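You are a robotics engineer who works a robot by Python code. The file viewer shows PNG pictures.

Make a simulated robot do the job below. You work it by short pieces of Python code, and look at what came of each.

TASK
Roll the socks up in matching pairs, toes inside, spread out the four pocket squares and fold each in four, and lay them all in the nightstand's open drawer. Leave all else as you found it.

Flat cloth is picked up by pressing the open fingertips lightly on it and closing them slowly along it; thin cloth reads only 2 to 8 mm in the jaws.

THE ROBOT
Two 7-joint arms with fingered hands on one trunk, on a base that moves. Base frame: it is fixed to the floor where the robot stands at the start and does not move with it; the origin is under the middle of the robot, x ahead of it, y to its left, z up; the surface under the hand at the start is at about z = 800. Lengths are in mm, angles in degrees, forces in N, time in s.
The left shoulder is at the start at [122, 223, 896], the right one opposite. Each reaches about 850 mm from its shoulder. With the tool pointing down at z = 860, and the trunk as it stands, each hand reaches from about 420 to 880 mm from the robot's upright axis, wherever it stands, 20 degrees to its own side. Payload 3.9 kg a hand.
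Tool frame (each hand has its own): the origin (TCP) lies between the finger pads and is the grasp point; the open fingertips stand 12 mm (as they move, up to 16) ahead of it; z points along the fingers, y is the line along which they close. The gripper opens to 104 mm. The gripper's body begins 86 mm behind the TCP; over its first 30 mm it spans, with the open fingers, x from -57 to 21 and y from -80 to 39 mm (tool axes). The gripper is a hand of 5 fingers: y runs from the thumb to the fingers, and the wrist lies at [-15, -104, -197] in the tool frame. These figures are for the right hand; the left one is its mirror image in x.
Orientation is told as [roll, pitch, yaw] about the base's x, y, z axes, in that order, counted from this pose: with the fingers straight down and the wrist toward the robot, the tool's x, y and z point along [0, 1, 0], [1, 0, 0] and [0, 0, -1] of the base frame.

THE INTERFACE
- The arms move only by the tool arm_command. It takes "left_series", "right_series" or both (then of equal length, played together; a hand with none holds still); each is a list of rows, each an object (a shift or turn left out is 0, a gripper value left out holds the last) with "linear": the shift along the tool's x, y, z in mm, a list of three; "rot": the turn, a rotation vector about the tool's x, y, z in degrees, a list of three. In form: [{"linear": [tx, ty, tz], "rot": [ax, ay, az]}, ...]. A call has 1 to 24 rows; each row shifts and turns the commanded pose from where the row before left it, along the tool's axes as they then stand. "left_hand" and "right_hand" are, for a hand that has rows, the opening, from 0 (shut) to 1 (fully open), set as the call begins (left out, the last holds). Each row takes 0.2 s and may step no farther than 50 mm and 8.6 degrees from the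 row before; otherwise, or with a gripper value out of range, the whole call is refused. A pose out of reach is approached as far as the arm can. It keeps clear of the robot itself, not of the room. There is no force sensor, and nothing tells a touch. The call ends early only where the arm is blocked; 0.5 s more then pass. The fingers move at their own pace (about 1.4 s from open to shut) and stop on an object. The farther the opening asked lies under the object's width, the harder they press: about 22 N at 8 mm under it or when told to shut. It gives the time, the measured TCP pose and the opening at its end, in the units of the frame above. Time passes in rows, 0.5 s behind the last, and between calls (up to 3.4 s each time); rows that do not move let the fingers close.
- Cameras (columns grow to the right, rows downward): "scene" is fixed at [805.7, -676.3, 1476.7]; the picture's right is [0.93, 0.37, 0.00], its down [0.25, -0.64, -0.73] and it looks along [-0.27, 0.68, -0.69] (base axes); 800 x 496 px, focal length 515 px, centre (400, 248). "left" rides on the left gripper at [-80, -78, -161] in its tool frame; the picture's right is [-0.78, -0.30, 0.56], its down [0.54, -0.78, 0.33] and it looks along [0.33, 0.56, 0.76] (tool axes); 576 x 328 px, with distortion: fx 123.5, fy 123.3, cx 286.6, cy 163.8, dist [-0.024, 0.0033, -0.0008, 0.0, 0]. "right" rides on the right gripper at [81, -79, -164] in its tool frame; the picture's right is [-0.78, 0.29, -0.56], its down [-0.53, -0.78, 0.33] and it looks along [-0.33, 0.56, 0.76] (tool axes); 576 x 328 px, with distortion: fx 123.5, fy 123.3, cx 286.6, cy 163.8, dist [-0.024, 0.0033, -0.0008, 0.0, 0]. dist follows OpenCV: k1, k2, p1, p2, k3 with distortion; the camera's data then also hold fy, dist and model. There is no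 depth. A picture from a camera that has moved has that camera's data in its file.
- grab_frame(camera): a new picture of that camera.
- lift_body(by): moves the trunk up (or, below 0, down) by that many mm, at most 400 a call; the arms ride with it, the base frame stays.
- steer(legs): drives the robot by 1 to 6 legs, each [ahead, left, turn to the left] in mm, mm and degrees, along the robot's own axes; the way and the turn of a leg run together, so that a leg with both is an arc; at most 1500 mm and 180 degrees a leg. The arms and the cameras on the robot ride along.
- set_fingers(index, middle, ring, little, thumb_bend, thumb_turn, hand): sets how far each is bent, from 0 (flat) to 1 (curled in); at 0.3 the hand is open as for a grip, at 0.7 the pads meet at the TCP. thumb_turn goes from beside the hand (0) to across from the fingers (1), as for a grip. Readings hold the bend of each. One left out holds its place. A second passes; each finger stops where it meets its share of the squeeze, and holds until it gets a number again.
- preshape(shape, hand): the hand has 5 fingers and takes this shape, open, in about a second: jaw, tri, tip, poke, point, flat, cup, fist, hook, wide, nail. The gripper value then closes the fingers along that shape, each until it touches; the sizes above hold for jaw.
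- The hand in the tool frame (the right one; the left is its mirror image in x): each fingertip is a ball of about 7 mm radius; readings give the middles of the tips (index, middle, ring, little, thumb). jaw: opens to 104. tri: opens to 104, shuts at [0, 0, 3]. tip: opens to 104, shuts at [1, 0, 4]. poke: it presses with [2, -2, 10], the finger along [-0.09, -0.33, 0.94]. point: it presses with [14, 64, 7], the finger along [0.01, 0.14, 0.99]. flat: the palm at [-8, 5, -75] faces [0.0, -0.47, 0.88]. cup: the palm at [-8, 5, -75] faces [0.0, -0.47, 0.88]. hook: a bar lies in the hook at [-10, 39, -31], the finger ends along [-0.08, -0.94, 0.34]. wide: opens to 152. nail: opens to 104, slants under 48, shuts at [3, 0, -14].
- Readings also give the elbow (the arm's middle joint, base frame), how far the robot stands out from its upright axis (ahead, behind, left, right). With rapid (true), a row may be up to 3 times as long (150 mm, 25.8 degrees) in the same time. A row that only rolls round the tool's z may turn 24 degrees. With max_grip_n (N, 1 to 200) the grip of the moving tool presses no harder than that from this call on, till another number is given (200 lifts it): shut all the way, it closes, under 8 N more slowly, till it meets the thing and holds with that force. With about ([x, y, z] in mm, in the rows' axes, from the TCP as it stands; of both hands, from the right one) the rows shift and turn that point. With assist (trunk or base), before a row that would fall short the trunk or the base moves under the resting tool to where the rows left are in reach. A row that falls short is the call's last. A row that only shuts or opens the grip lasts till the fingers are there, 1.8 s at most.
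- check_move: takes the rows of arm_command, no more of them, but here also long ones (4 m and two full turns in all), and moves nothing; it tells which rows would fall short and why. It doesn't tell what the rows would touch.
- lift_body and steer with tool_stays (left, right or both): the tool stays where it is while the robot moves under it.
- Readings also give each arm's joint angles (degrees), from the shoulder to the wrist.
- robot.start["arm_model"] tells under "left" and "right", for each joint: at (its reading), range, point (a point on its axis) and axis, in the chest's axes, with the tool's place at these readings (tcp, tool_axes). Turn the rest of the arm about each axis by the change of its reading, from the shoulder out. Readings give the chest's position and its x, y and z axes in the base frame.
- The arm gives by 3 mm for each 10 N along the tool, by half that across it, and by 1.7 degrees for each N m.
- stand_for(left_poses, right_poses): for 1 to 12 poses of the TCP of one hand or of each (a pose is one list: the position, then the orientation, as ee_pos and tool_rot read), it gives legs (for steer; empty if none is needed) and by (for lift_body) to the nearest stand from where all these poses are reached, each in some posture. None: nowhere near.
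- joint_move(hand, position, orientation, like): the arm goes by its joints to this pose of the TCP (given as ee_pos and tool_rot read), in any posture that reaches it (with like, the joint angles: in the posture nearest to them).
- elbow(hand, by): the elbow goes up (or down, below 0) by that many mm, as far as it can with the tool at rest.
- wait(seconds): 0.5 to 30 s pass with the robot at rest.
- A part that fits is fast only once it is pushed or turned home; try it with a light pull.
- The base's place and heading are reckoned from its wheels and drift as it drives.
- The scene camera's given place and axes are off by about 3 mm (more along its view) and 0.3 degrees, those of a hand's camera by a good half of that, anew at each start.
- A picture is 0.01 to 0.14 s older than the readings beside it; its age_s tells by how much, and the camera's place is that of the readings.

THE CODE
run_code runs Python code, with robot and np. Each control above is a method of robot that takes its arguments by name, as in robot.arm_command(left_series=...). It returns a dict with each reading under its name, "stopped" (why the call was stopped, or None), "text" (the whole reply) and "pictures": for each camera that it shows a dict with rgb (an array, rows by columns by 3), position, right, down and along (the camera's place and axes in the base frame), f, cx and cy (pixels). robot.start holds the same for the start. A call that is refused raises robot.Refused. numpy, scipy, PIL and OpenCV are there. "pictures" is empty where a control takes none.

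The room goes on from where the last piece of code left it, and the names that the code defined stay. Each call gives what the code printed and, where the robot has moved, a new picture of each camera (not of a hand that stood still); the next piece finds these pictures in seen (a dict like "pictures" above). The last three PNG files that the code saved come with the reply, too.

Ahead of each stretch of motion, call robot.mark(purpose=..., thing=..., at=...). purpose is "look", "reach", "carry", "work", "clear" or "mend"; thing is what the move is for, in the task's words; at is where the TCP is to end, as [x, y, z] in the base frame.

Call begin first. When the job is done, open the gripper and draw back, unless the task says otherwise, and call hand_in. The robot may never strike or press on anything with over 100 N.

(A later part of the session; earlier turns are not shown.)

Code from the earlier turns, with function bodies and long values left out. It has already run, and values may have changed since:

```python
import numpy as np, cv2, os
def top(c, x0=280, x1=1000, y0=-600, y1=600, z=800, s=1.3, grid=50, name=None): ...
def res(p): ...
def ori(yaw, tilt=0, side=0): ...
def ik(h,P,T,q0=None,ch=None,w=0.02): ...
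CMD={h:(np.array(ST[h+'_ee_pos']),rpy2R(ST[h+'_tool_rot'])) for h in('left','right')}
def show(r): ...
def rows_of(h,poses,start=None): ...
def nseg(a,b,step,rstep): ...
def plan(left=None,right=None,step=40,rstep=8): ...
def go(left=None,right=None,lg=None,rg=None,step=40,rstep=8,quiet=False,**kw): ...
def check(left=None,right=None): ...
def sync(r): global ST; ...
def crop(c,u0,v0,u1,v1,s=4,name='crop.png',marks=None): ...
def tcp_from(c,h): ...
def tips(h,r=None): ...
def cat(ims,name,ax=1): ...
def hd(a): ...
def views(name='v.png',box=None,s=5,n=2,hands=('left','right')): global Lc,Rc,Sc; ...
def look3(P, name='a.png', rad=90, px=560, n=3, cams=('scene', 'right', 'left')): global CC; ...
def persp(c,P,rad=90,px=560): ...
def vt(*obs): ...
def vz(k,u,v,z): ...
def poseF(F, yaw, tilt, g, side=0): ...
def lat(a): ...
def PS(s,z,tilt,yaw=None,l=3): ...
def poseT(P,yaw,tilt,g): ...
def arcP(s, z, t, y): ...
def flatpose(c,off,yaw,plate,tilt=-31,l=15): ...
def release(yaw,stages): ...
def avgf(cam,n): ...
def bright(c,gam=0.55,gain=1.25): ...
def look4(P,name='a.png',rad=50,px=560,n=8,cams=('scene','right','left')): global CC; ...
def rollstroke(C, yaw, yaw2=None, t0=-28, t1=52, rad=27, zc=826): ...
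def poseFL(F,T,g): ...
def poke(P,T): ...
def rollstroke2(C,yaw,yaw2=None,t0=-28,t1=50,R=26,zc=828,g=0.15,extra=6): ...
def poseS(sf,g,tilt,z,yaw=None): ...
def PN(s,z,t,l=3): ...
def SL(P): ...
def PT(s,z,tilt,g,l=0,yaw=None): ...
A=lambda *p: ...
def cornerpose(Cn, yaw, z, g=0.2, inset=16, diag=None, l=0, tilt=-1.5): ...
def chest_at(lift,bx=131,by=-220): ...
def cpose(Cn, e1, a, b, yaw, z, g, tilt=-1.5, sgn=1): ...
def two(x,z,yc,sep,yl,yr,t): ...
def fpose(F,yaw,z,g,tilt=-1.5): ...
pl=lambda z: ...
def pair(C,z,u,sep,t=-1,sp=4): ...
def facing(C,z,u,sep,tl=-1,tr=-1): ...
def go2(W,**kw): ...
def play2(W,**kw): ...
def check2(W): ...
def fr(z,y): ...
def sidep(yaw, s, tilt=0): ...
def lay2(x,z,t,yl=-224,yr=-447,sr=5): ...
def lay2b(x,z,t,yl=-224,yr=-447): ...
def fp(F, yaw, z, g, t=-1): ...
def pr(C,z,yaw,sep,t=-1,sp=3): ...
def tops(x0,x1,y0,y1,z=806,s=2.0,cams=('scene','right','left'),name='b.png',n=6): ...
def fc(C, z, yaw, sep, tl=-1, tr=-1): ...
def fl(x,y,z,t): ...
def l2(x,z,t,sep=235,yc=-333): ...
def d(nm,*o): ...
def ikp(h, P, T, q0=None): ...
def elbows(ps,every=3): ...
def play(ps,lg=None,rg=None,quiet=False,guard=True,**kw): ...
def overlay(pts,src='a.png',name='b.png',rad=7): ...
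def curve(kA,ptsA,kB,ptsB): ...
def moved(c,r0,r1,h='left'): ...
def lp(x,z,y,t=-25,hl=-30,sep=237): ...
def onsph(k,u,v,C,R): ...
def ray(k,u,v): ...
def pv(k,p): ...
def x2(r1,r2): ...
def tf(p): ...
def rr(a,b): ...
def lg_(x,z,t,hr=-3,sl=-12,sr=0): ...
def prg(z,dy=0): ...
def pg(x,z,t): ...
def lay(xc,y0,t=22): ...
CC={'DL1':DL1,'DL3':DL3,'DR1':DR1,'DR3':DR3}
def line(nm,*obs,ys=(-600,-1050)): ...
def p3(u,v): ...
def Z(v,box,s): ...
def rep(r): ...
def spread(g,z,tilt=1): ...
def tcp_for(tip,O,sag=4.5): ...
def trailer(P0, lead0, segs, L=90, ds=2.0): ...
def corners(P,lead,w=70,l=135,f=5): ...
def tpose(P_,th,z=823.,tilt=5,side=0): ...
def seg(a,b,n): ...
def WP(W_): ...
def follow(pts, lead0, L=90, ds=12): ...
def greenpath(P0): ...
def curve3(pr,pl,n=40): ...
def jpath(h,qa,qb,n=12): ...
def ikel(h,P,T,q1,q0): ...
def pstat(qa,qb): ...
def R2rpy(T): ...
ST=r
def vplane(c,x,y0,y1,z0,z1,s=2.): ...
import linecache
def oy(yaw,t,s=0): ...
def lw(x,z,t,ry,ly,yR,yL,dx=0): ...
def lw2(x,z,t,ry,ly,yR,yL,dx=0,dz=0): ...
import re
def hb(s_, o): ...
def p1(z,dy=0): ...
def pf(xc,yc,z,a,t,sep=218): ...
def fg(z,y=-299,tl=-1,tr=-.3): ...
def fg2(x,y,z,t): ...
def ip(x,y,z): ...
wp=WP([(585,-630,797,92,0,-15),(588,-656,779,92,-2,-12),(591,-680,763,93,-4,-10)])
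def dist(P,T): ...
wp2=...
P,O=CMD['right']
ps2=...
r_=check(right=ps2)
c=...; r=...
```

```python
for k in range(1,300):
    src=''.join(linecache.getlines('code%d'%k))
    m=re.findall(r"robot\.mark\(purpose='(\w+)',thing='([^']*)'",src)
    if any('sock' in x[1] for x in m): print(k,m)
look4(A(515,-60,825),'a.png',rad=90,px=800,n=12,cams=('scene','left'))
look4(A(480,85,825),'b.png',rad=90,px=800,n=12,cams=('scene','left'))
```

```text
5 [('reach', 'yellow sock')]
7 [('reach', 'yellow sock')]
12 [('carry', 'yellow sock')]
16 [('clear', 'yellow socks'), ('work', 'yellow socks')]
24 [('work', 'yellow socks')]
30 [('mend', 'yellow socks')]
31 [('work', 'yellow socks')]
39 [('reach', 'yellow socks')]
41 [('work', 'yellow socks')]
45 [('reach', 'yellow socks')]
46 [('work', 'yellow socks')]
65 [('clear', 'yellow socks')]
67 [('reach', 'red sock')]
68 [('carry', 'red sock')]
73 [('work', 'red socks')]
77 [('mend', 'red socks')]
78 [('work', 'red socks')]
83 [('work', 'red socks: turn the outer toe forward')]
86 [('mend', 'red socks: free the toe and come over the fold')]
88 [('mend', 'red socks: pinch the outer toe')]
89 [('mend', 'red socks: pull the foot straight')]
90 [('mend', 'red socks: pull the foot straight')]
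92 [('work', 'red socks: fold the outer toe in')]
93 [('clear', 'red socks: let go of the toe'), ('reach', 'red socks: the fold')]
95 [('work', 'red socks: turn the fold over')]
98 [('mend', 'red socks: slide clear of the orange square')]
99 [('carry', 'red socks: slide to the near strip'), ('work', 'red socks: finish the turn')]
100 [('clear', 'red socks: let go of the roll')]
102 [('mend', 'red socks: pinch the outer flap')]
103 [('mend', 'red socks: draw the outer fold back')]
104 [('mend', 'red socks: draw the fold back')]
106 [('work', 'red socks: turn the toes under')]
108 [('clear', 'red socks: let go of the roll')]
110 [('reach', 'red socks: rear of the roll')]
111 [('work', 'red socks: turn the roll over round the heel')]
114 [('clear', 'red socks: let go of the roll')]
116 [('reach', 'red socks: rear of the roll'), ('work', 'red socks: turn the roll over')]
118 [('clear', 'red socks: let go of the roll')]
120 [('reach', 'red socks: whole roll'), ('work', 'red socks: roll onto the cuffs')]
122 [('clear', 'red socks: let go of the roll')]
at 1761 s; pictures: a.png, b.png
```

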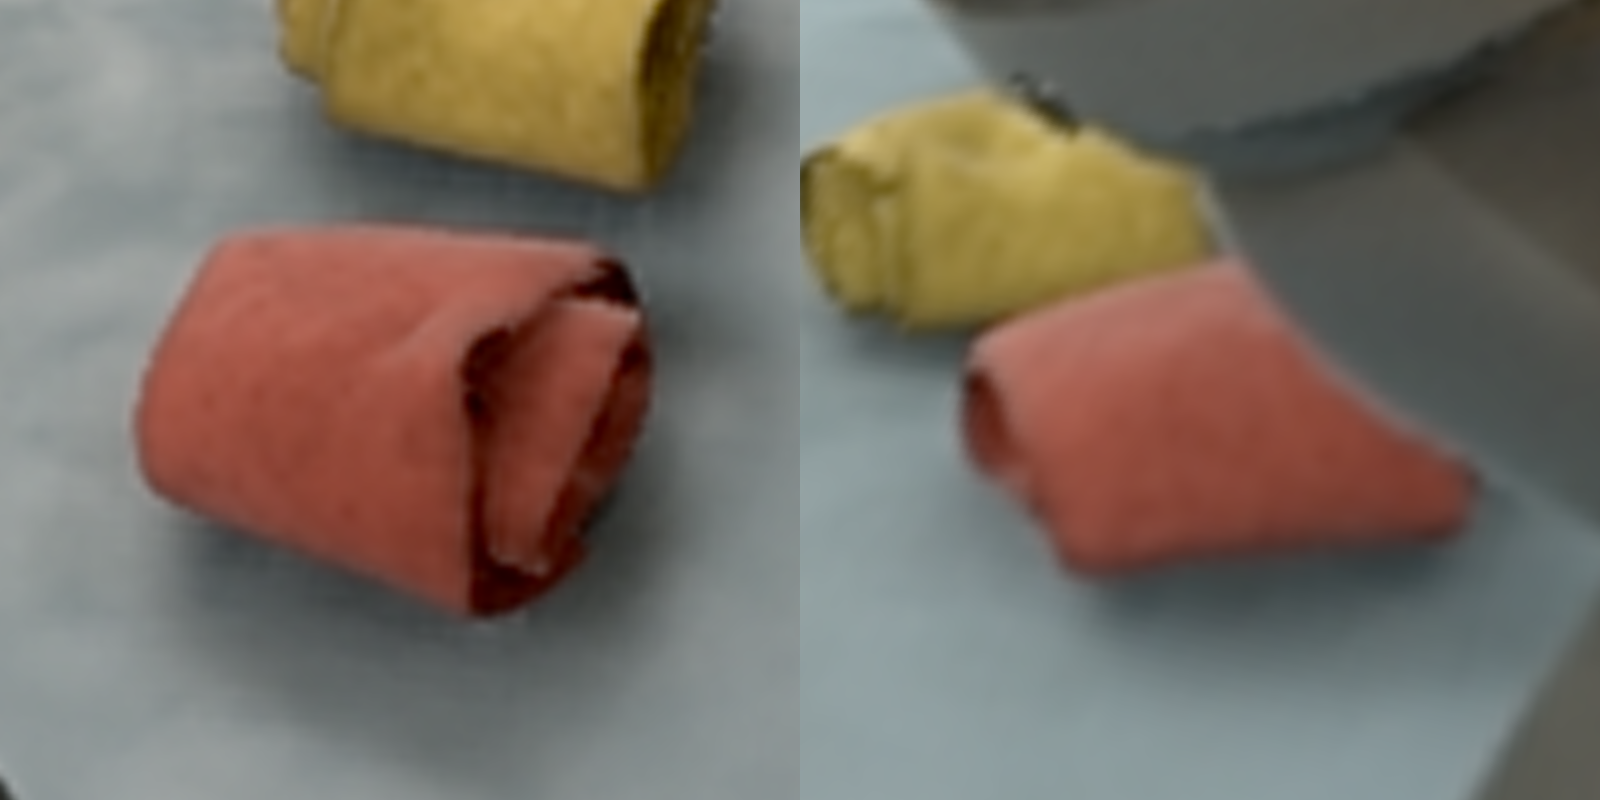

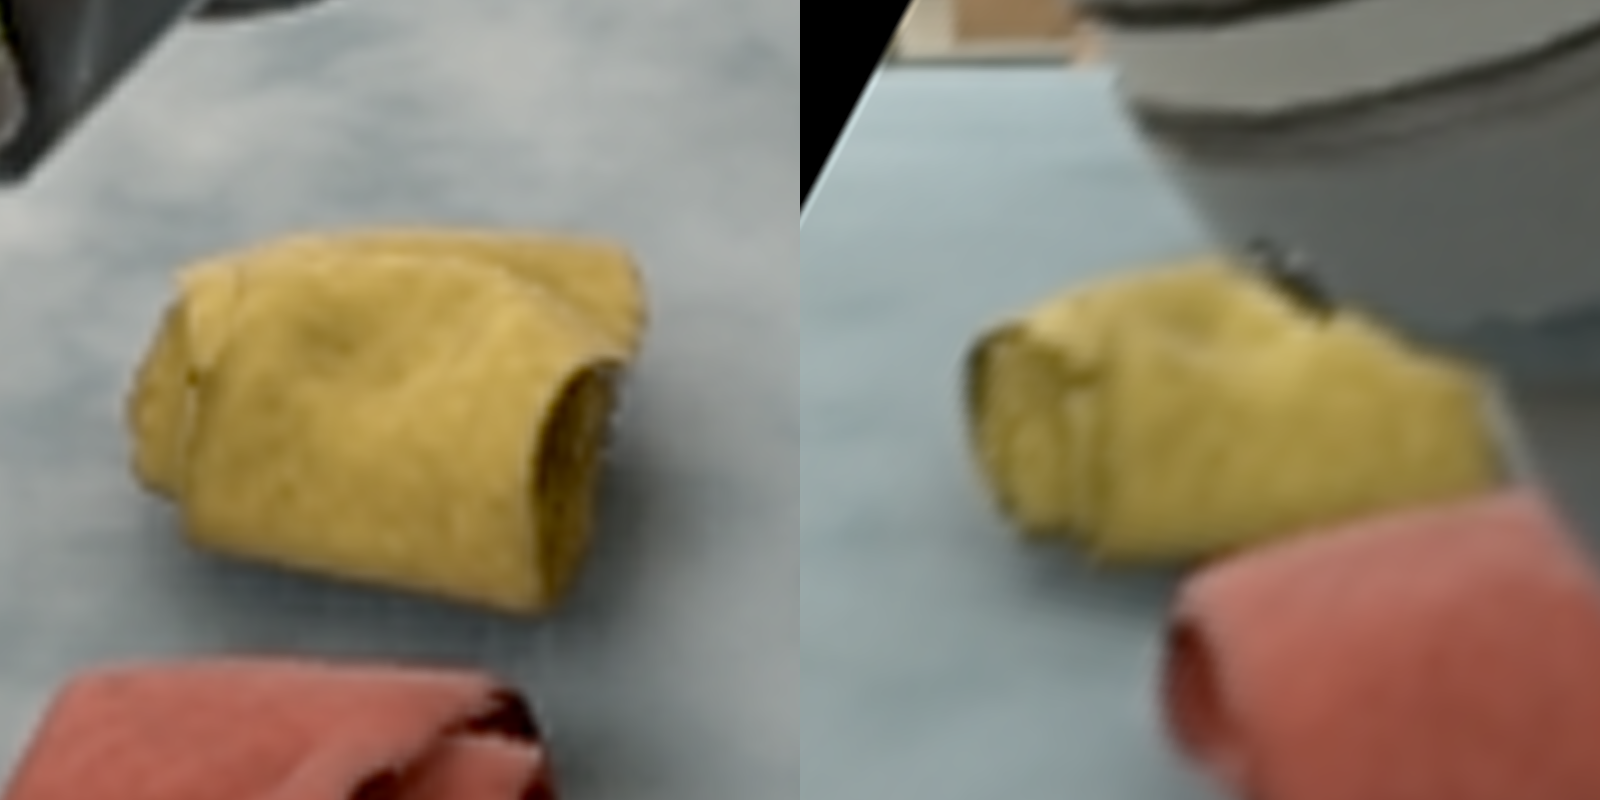

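```python
Wl=[(A(520,-290,915),sidep(-8,10,2)),(A(535,-60,960),sidep(-12,4,-4)),(A(545,180,965),sidep(-18,0,-6)),(A(550,330,960),sidep(-22,0,-8))]
Wr=[(A(565,-660,870),sidep(87,-4,0)),(A(545,-470,905),sidep(89,-2,-3)),(A(525,-250,910),sidep(91,0,-6)),(A(515,-85,895),sidep(92,0,-10))]
W_=list(zip(Wl,Wr))
ok=check2(W_);print(elbows(plan(Wl,Wr,48)))
if ok:
    robot.mark(purpose='reach',thing='red socks: the roll',at=[515,-60,828])
    go2(W_,step=48,lg=.5,rg=.92,max_grip_n=7)
    print(ST['left_elbow'],ST['right_elbow'])
    look4(A(515,-60,825),'a.png',rad=90,px=620,n=10)
    cat([top(CC[k],420,620,-160,40,z=822,s=3,grid=20) for k in('scene','right','left')],'b.png')
    print(tips('right').round(1))
```

```text
every row is in reach
left fingertips at the last pose, as now bent (base frame): [[563.0, 317.0, 959.0], [570.0, 333.0, 959.0], [576.0, 348.0, 963.0], [582.0, 363.0, 975.0], [533.0, 336.0, 955.0]]
right fingertips at the last pose, as now bent (base frame): [[507.0, -67.0, 894.0], [524.0, -66.0, 894.0], [540.0, -66.0, 898.0], [555.0, -65.0, 910.0], [514.0, -109.0, 887.0]]
{'left': array([[ 483.,  -41., 1197.],
       [ 453.,   97., 1218.],
       [ 337.,  258., 1145.],
       [ 206.,  305., 1106.],
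       [ 141.,  305., 1104.],
       [ 137.,  305., 1100.],
       [ 147.,  306., 1099.]]), 'right': array([[ 258., -781., 1065.],
       [ 267., -777., 1056.],
       [ 309., -757., 1041.],
       [ 369., -715., 1026.],
       [ 430., -646., 1021.],
       [ 471., -548., 1011.],
       [ 479., -514., 1015.]])}
t 1765.4 stopped None
left [548.7, 330.7, 959.8] [0.2, -7.9, -22.1] w 51.2 err [-1.3  0.7 -0.2] bend [0.5, 0.5, 0.5, 0.5, 0.5, 1.0] q [106, 99, -91, 86, 114, -62, -39]
right [513.8, -86.8, 894.1] [0.4, -10.5, 91.9] w 96.7 err [-1.2 -1.8 -0.9] bend [0.33, 0.33, 0.33, 0.34, 0.33, 0.98] q [90, 14, -89, 99, 92, -43, -10]
[144.0, 308.0, 1096.0] [488.0, -527.0, 1071.0]
[[ 506.2  -32.3  900.3]
 [ 522.7  -32.6  899.9]
 [ 539.8  -32.8  904.2]
 [ 555.4  -35.7  921.3]
 [ 515.5 -141.3  880.7]]
at 1765 s; pictures: scene, right, left, a.png, b.png
```

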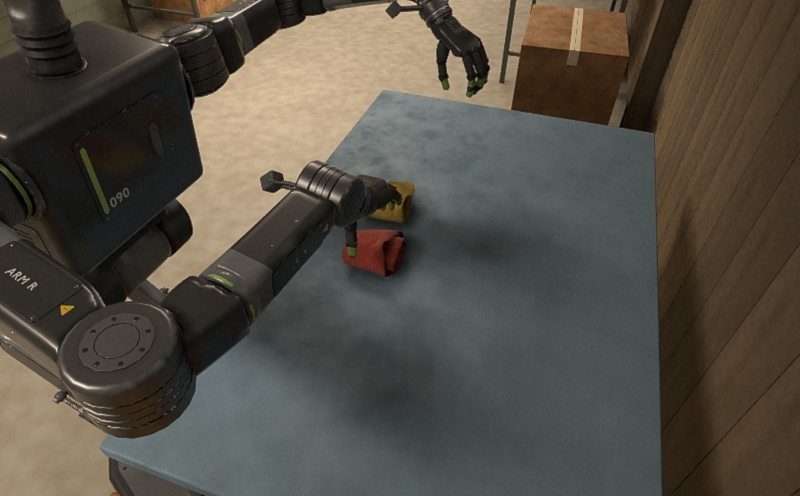

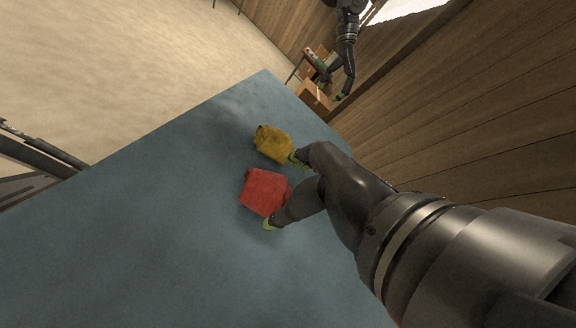

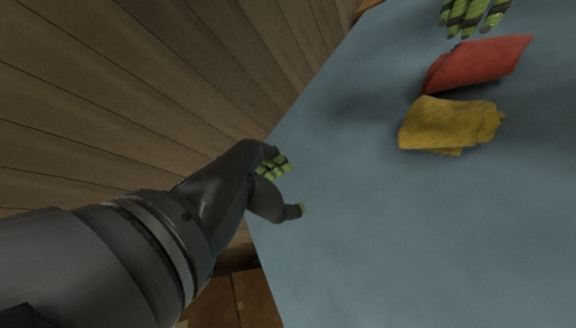

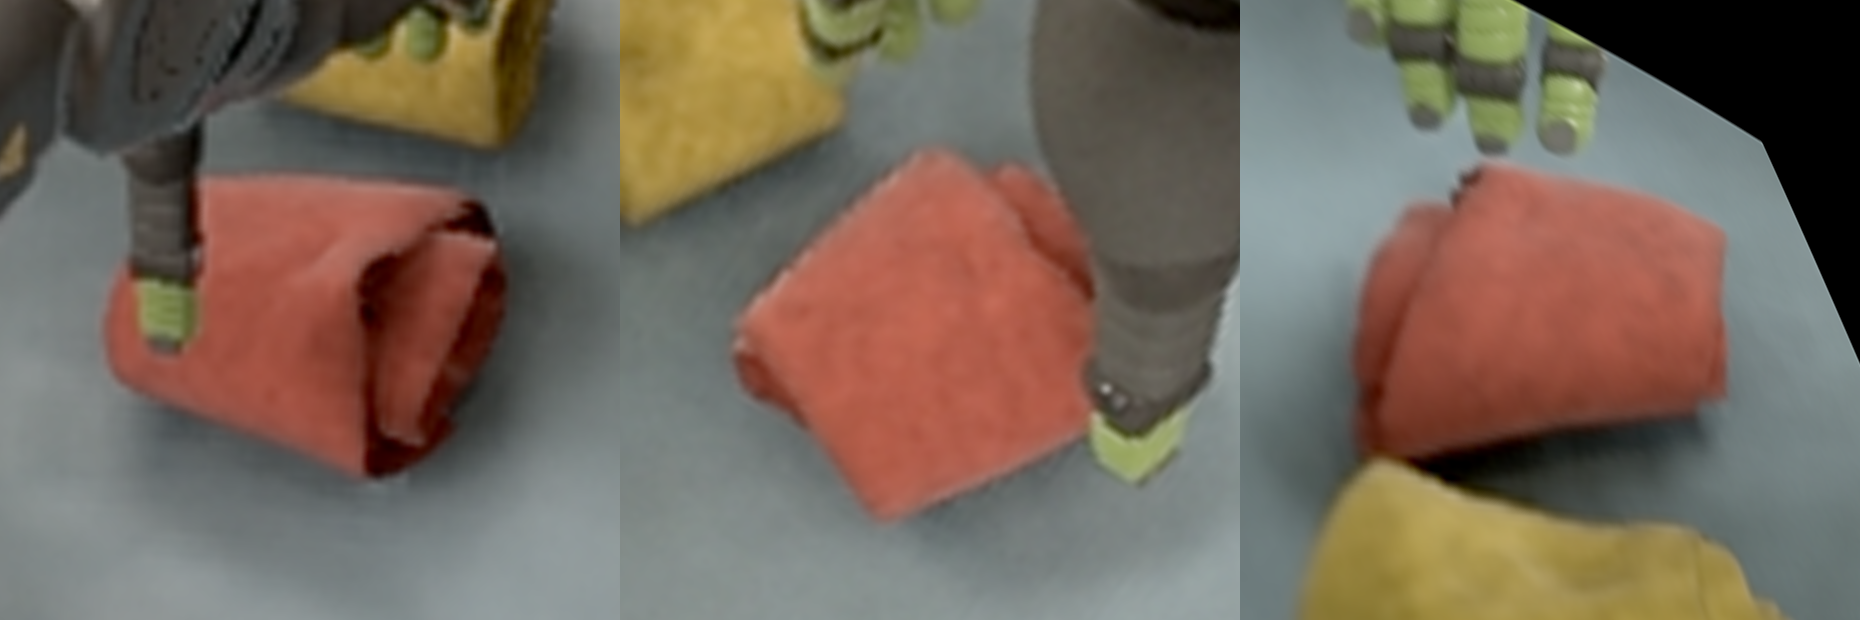

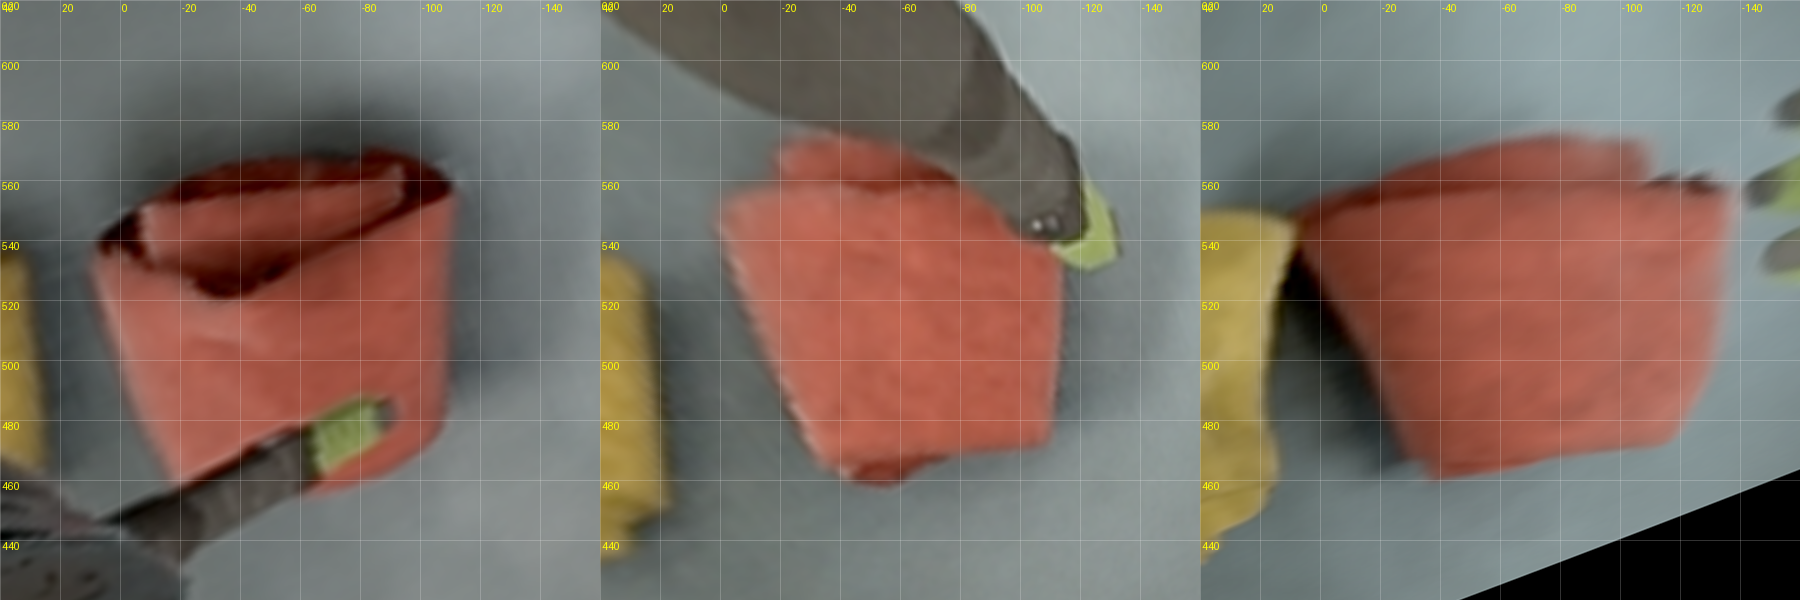

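```python
Tq=ori(101,-6); Pq=A(514,-62,821.5)
W_=[(A(514,-64,872),ori(99,-7)),(Pq+A(0,0,18),Tq),(Pq,Tq)]
r=check(right=W_)
if 'every row' in r['text']:
    go(right=W_,rg=1.0,step=[14,16,9],max_grip_n=7); print(tips('right').round(1))
    play(dict(right=[(Pq,Tq)]*3+[(Pq+A(0,0,1),Tq)]*4),rg=.18,max_grip_n=7); print(tips('right').round(1))
    look4(A(515,-60,830),'b.png',rad=90,px=620,n=6)
    robot.mark(purpose='carry',thing='red socks: the roll',at=[590,-644,672])
    go(right=[(Pq+A(0,-2,10),Tq),(Pq+A(2,-20,38),ori(99,-7)),(Pq+A(8,-60,62),ori(96,-8))],step=[6,14,20],max_grip_n=7)
    look4(CMD['right'][0]-A(0,0,25),'a.png',rad=100,px=620,n=6)
```

```text
every row is in reach
right fingertips at the last pose, as now bent (base frame): [[496.0, -11.0, 823.0], [513.0, -9.0, 823.0], [529.0, -5.0, 827.0], [545.0, -5.0, 845.0], [523.0, -119.0, 812.0]]
t 1768.3 stopped None
left [548.8, 330.8, 959.8] [0.2, -7.9, -22.1] w 51.2 err [-1.2  0.8 -0.2] bend [0.5, 0.5, 0.5, 0.5, 0.5, 1.0] q [106, 99, -91, 86, 114, -62, -39]
right [512.8, -64.1, 821.0] [0.2, -6.5, 100.9] w 103.0 err [-1.2 -2.1 -0.5] bend [0.31, 0.3, 0.3, 0.3, 0.3, 0.97] q [84, 6, -92, 87, 97, -46, -28]
[[ 496.2   -9.7  824.5]
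 [ 512.5   -3.8  823.3]
 [ 529.2   -2.1  827.8]
 [ 545.3   -2.5  845.7]
 [ 523.4 -122.5  812.7]]
t 1770.5 stopped None
left [548.8, 330.9, 959.7] [0.2, -7.9, -22.1] w 51.2 err [-1.2  0.9 -0.3] bend [0.5, 0.5, 0.5, 0.5, 0.5, 1.0] q [106, 99, -91, 86, 114, -62, -39]
right [512.6, -63.8, 822.1] [0.2, -6.5, 101.1] w 18.8 err [-1.4 -1.8 -0.4] bend [0.66, 0.66, 0.68, 0.7, 0.58, 1.0] q [84, 6, -92, 87, 97, -46, -28]
[[504.2 -53.5 819.7]
 [520.6 -49.  819.6]
 [538.2 -49.3 822.1]
 [553.3 -48.9 834.7]
 [516.9 -85.1 816.7]]
t 1772.8 stopped None
left [548.8, 331.2, 959.5] [0.2, -7.9, -22.1] w 51.2 err [-1.2  1.2 -0.5] bend [0.5, 0.5, 0.5, 0.5, 0.5, 1.0] q [106, 99, -91, 86, 114, -62, -39]
right [520.7, -124.5, 882.5] [0.3, -8.1, 96.0] w 9.9 err [-1.3 -2.5 -1. ] bend [0.65, 0.68, 0.71, 0.71, 0.59, 1.0] q [89, 18, -88, 100, 98, -47, -21]
at 1773 s; pictures: scene, right, b.png, a.png
```

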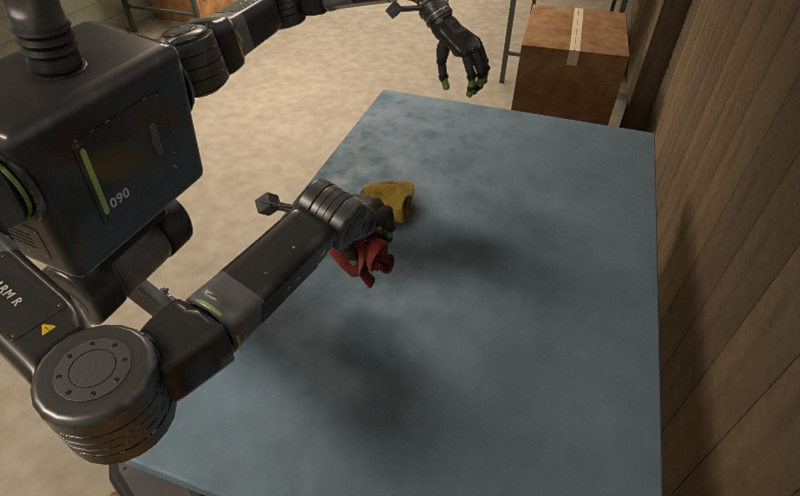

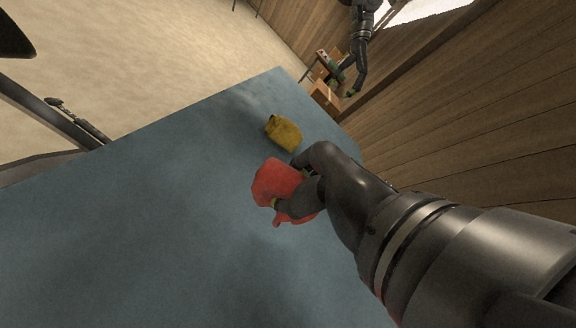

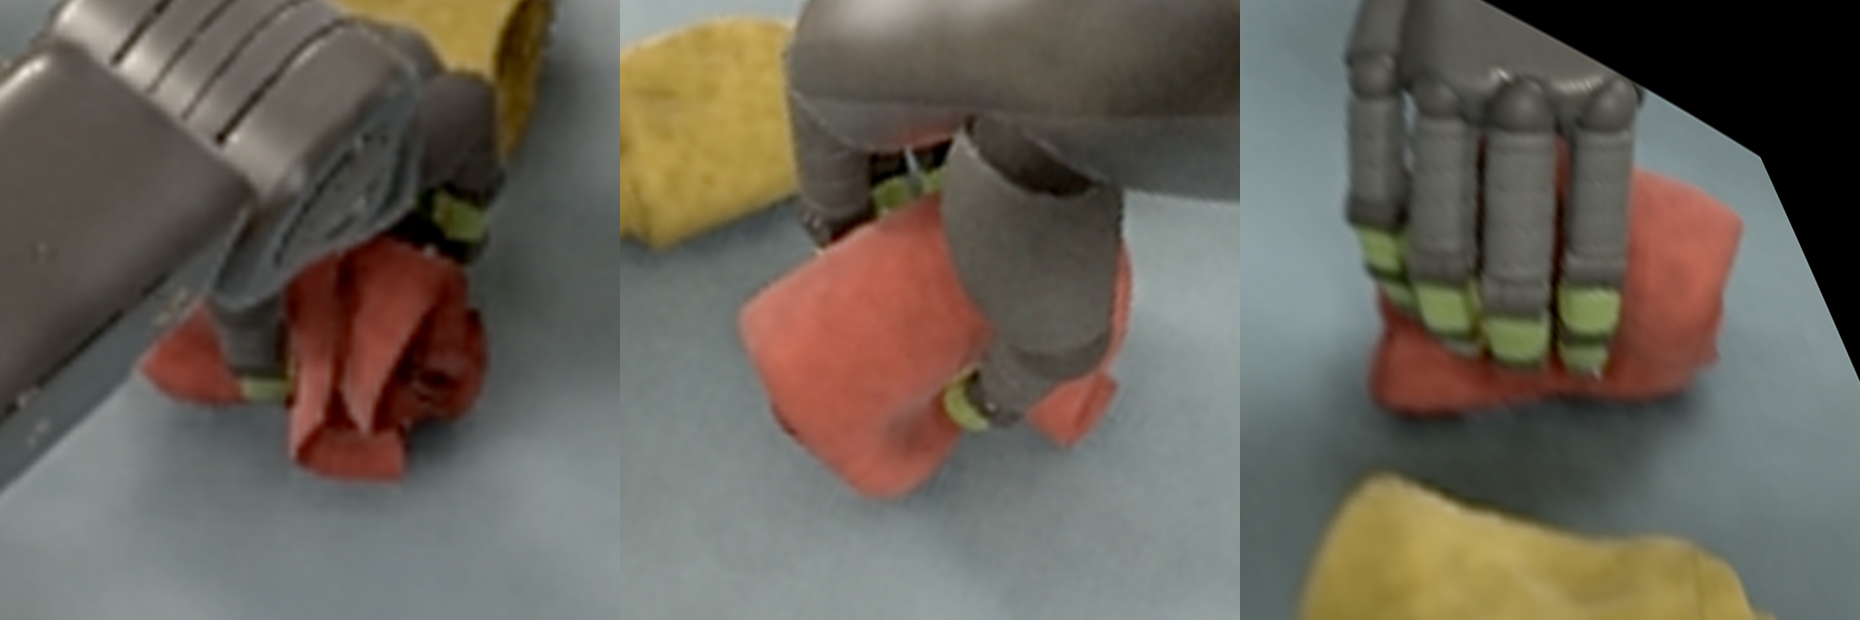

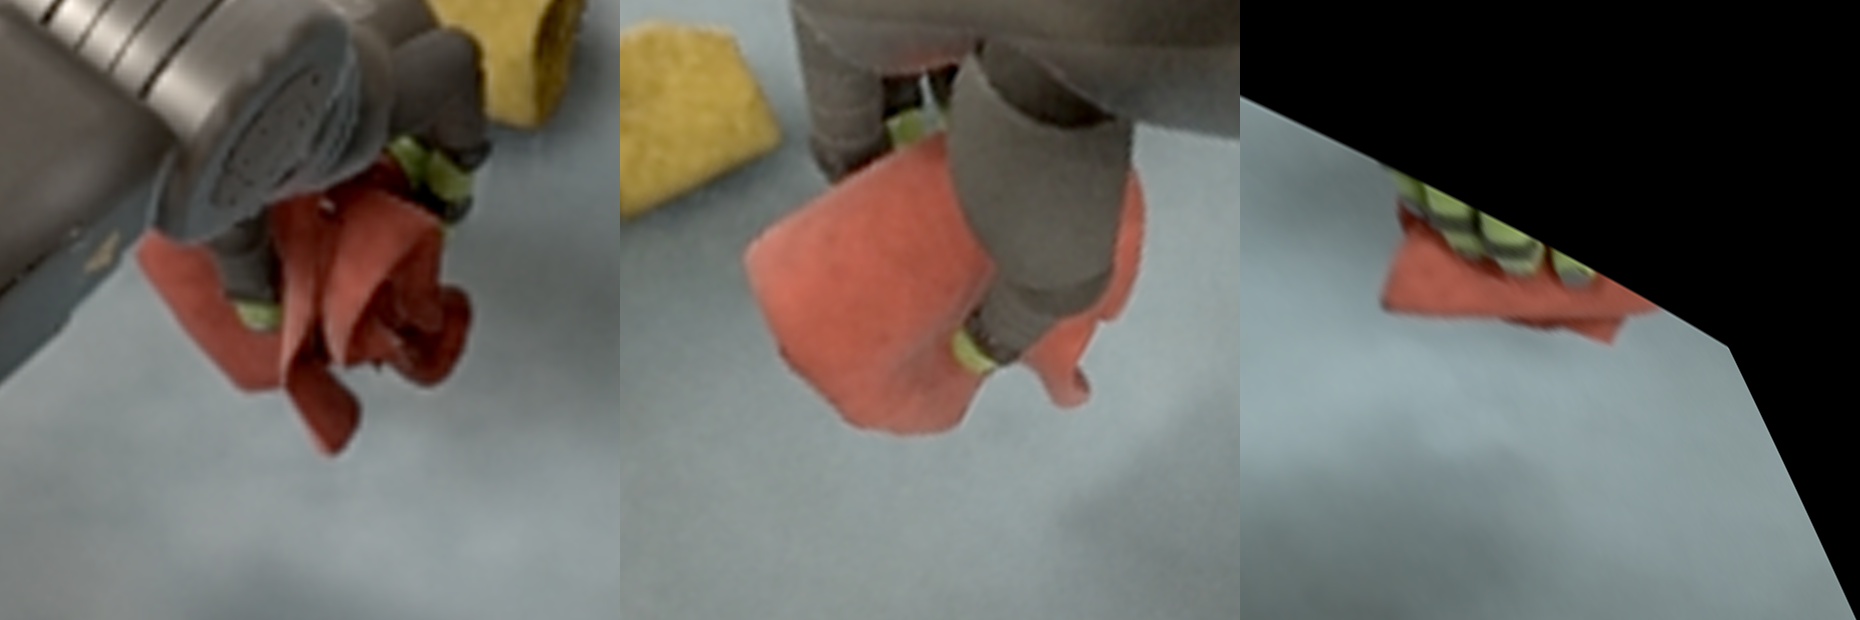

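```python
P0=np.array(ST['right_ee_pos'])
for nm,o in dict(tailfar=(('scene',330,452),('right',1075,405)),tailnear=(('scene',245,390),('left',1615,340)),front=(('scene',465,300),('left',1385,305)),topnear=(('scene',138,255),('right',850,425))).items():
    p,e=vt(*o);print(nm,(p-P0).round(),e)
print((tips('right')-P0).round())
```

```text
tailfar [ 28. -41. -39.] [3.4, 3.4]
tailnear [-14. -20. -47.] [2.5, 2.5]
front [ 48.  23. -16.] [1.6, 1.6]
topnear [-44. -32.   7.] [3.3, 3.3]
[[ -7.  10.  -3.]
 [ 10.  10.  -3.]
 [ 27.   7.  -0.]
 [ 43.   6.  12.]
 [  3. -24.  -7.]]
at 1773 s; pictures: none, as the robot has not moved
```

```python
wp=WP([(535,-260,900,94,0,-9),(570,-480,892,92,-2,-11),(584,-580,870,91,-5,-13),(588,-620,815,91,-8,-16),(588,-629,765,91,-9,-18),(588,-629,722,91,-10,-19)])
wp2=WP([(588,-636,704,91,-10,-19),(588,-652,692,91,-10,-19),(588,-666,683,91,-9,-18),(588,-663,676,91,-7,-14),(588,-653,674,91,-5,-9)])
r=check(right=wp+wp2); print(elbows(plan(right=wp+wp2)))
if 'every row' in r['text']:
    go(right=wp,step=[35,45,36,26,20,15],max_grip_n=7)
    c=avgf('right',10)
    persp(bright(c),np.array([588,-630,690.]),110,800).save('a.png')
    top(bright(c),440,720,-800,-520,z=748,s=2.8,grid=20,name='b.png')
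```

```text
every row is in reach
right fingertips at the last pose, as now bent (base frame): [[580.0, -643.0, 665.0], [598.0, -644.0, 667.0], [613.0, -649.0, 670.0], [627.0, -652.0, 684.0], [587.0, -679.0, 660.0]]
{'right': array([[ 466., -574., 1032.],
       [ 418., -653., 1016.],
       [ 357., -709., 1004.],
       [ 312., -741., 1009.],
       [ 286., -754., 1013.],
       [ 283., -742.,  978.],
       [ 293., -721.,  946.],
       [ 327., -702.,  946.],
       [ 312., -712.,  948.]])}
t 1777.8 stopped None
left [548.5, 330.1, 960.3] [0.3, -7.9, -22.1] w 51.2 err [-1.5  0.1  0.3] bend [0.5, 0.5, 0.5, 0.5, 0.5, 1.0] q [106, 99, -91, 86, 114, -62, -39]
right [585.8, -630.8, 717.0] [-10.3, -19.1, 94.3] w 9.2 err [-2.2 -1.8 -5. ] bend [0.65, 0.68, 0.71, 0.71, 0.59, 1.0] q [58, 61, -73, 56, 143, -78, -123]
at 1778 s; pictures: scene, right, a.png, b.png
```

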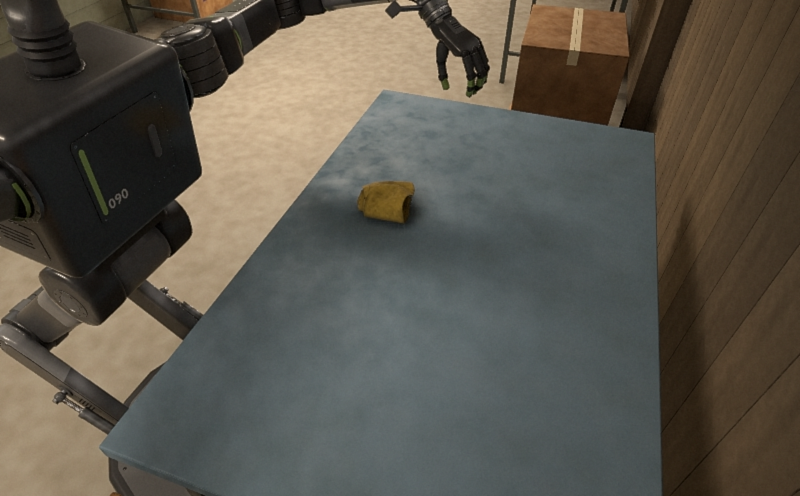

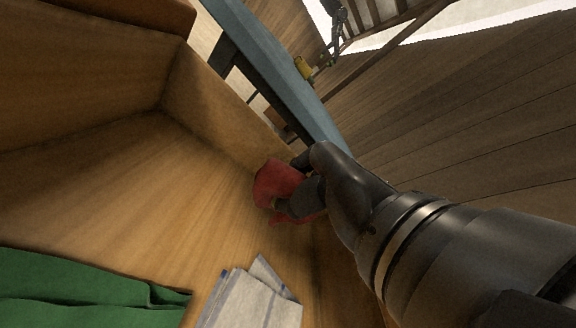

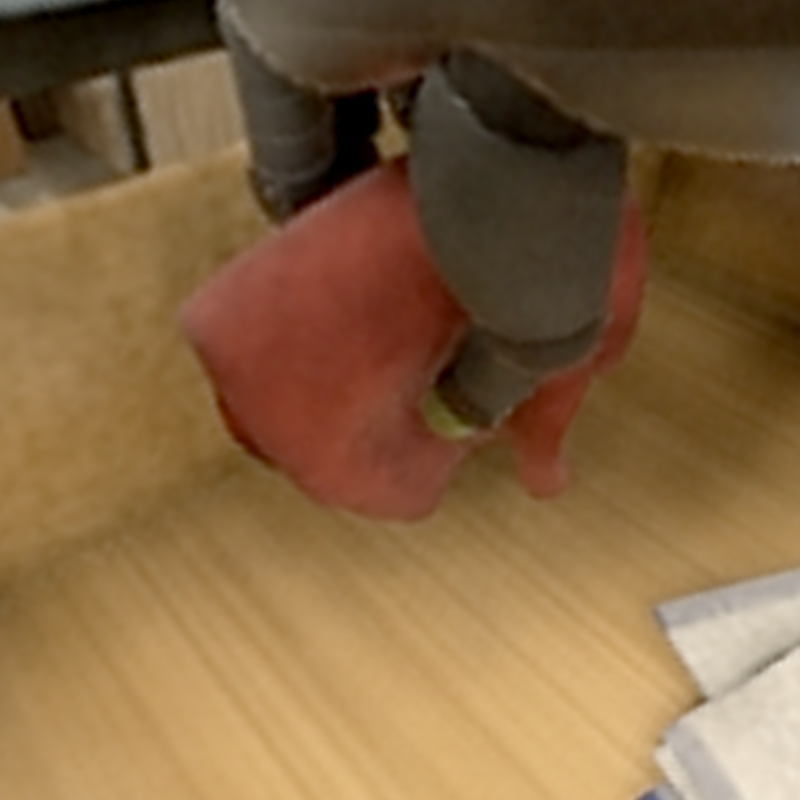

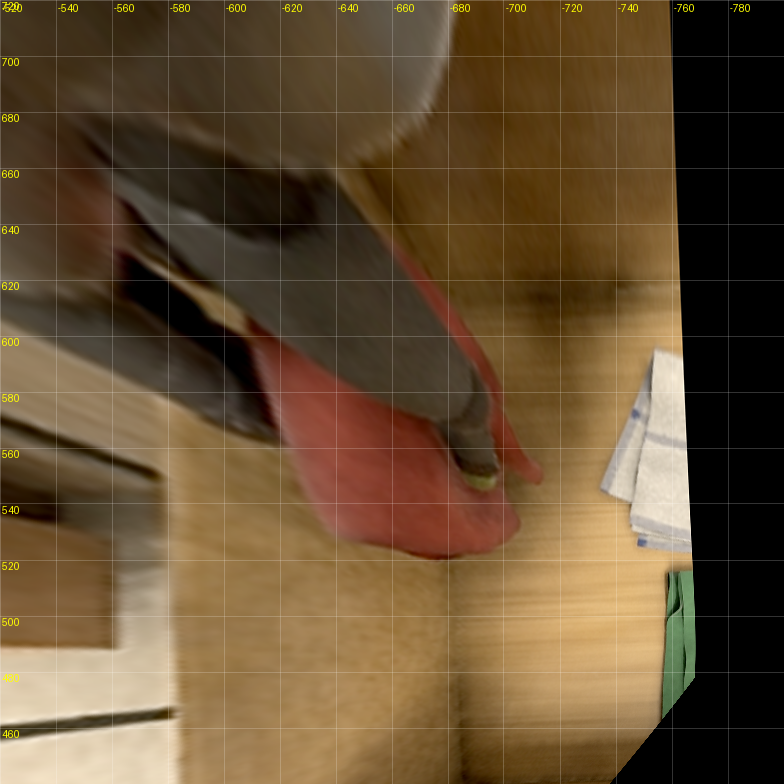

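```python
go(right=wp2,step=[10,10,9,7,7],rstep=5,max_grip_n=7)
c=avgf('right',6); im1=persp(bright(c),np.array([588,-655,670.]),100,800)
up=WP([(588,-653,674,91,-5,-9),(588,-653,675,91,-5,-9),(588,-653,677,91,-5,-8),(588,-654,681,91,-5,-8),(588,-654,689,91,-5,-8),(588,-655,703,91,-5,-8),(587,-656,725,91,-5,-8),(584,-656,760,91,-5,-7),(575,-650,800,91,-4,-5),(562,-632,840,91,-3,-3)])
r=check(right=up)
if 'every row' in r['text']:
    robot.mark(purpose='clear',thing='red socks: let go of the roll',at=[562,-632,840])
    play(dict(right=up),rg=.72,max_grip_n=7)
    c=avgf('right',14); RD1=c
    cat([im1,persp(bright(c),np.array([590,-655,665.]),100,800)],'a.png')
    top(bright(c),380,760,-820,-540,z=662,s=2.6,grid=20,name='b.png'); print(c['position'])
```

```text
t 1781.5 stopped None
left [548.2, 330.3, 960.2] [0.3, -7.9, -22.1] w 51.2 err [-1.8  0.3  0.2] bend [0.5, 0.5, 0.5, 0.5, 0.5, 1.0] q [106, 99, -91, 86, 114, -62, -39]
right [585.6, -654.2, 668.9] [-5.0, -9.5, 91.8] w 9.2 err [-2.4 -1.2 -5.1] bend [0.65, 0.68, 0.71, 0.71, 0.59, 1.0] q [58, 56, -75, 49, 134, -76, -120]
every row is in reach
right fingertips at the last pose, as now bent (base frame): [[554.0, -624.0, 830.0], [572.0, -625.0, 832.0], [588.0, -631.0, 835.0], [602.0, -631.0, 849.0], [561.0, -659.0, 829.0]]
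t 1784.8 stopped None
left [548.2, 330.2, 960.2] [0.3, -7.9, -22.1] w 51.2 err [-1.8  0.2  0.2] bend [0.5, 0.5, 0.5, 0.5, 0.5, 1.0] q [106, 99, -91, 86, 114, -62, -39]
right [560.3, -634.7, 834.0] [-2.7, -3.3, 91.2] w 74.6 err [-1.7 -2.7 -6. ] bend [0.41, 0.42, 0.41, 0.42, 0.41, 0.99] q [72, 74, -73, 83, 125, -78, -90]
[ 473.4 -723.6  987.8]
at 1785 s; pictures: scene, right, a.png, b.png
```

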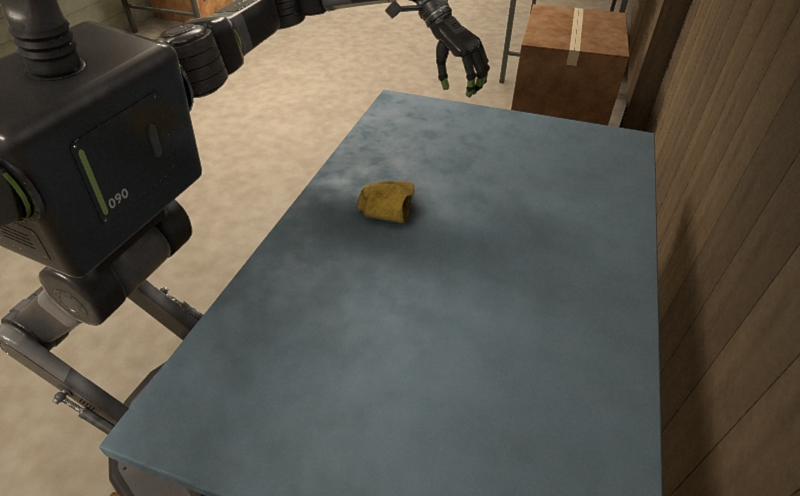

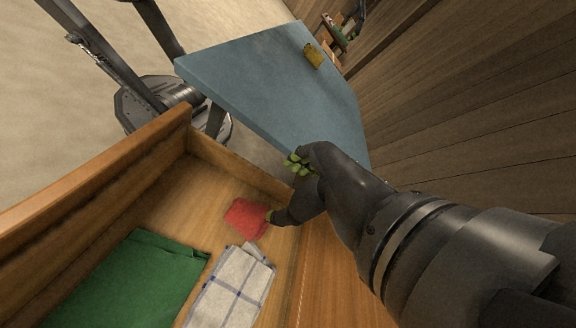

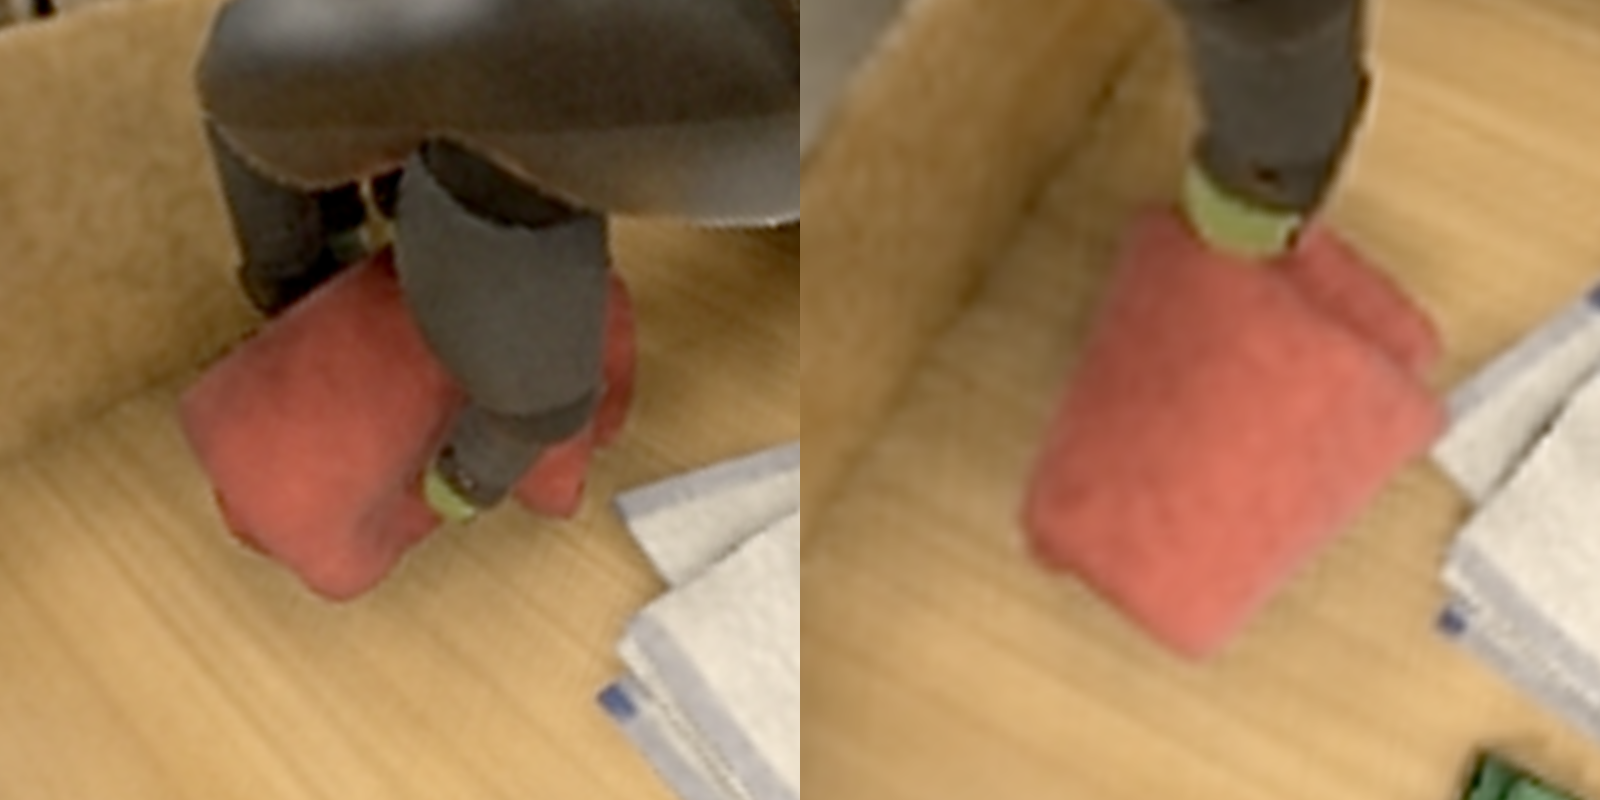

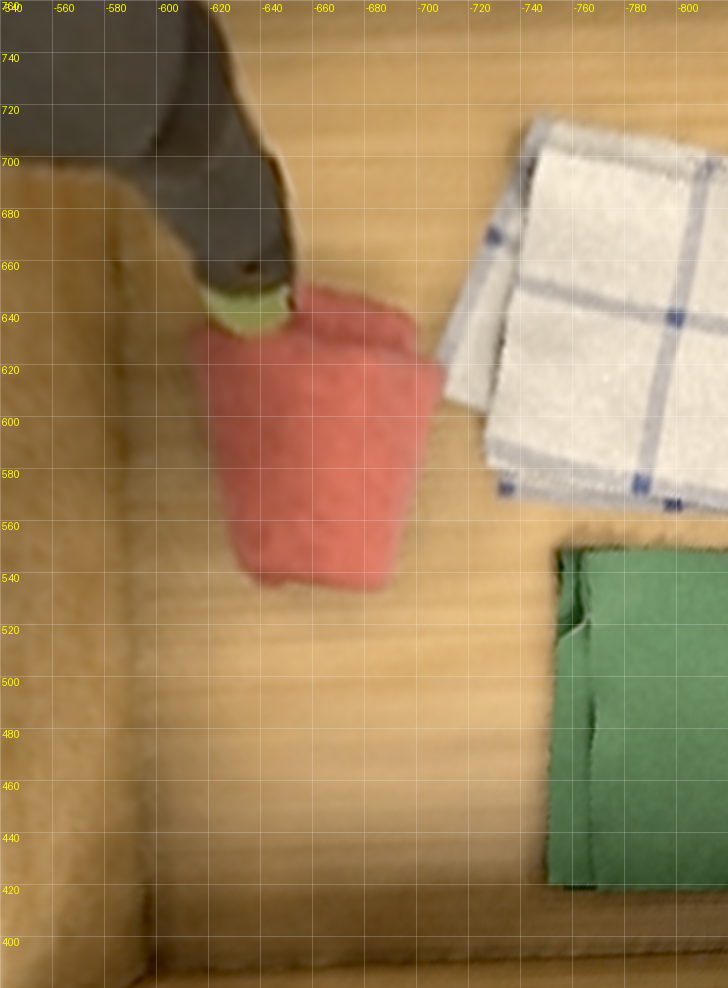

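```python
Wr=WP([(555,-590,870,91,-2,-3),(520,-300,910,93,0,-6),(495,-30,912,96,0,-8),(482,68,900,98,0,-9)])
r=check(right=Wr); print(elbows(plan(right=Wr,step=48)))
if 'every row' in r['text']:
    robot.mark(purpose='reach',thing='yellow socks: the roll',at=[480,85,822])
    go(right=Wr,step=[35,48,48,35],rg=1.0,max_grip_n=7)
    print(ST['right_elbow'])
    look4(A(480,88,825),'a.png',rad=90,px=620,n=10)
    cat([top(CC[k],380,580,-10,190,z=815,s=3,grid=20) for k in('scene','right','left')],'b.png')
    print(tips('right').round(1))
```

```text
every row is in reach
right fingertips at the last pose, as now bent (base frame): [[468.0, 109.0, 904.0], [485.0, 111.0, 904.0], [501.0, 113.0, 907.0], [517.0, 114.0, 922.0], [486.0, 21.0, 890.0]]
{'right': array([[ 268., -772., 1049.],
       [ 290., -761., 1037.],
       [ 350., -723., 1021.],
       [ 423., -649., 1018.],
       [ 475., -537., 1024.],
       [ 489., -427., 1067.],
       [ 476., -363., 1077.]])}
t 1789.7 stopped None
left [548.7, 330.9, 959.8] [0.2, -7.9, -22.1] w 51.2 err [-1.3  0.9 -0.2] bend [0.5, 0.5, 0.5, 0.5, 0.5, 1.0] q [106, 99, -91, 86, 114, -62, -39]
right [480.1, 66.4, 899.8] [0.1, -9.2, 97.9] w 103.6 err [-1.9 -1.6 -0.2] bend [0.3, 0.3, 0.3, 0.33, 0.33, 0.97] q [88, -14, -85, 74, 91, -49, -14]
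[478.0, -369.0, 1061.0]
[[465.7 123.6 905.4]
 [483.  126.5 906. ]
 [498.8 128.9 909.7]
 [514.1 121.9 926. ]
 [487.4   8.  887.9]]
at 1790 s; pictures: scene, right, a.png, b.png
```

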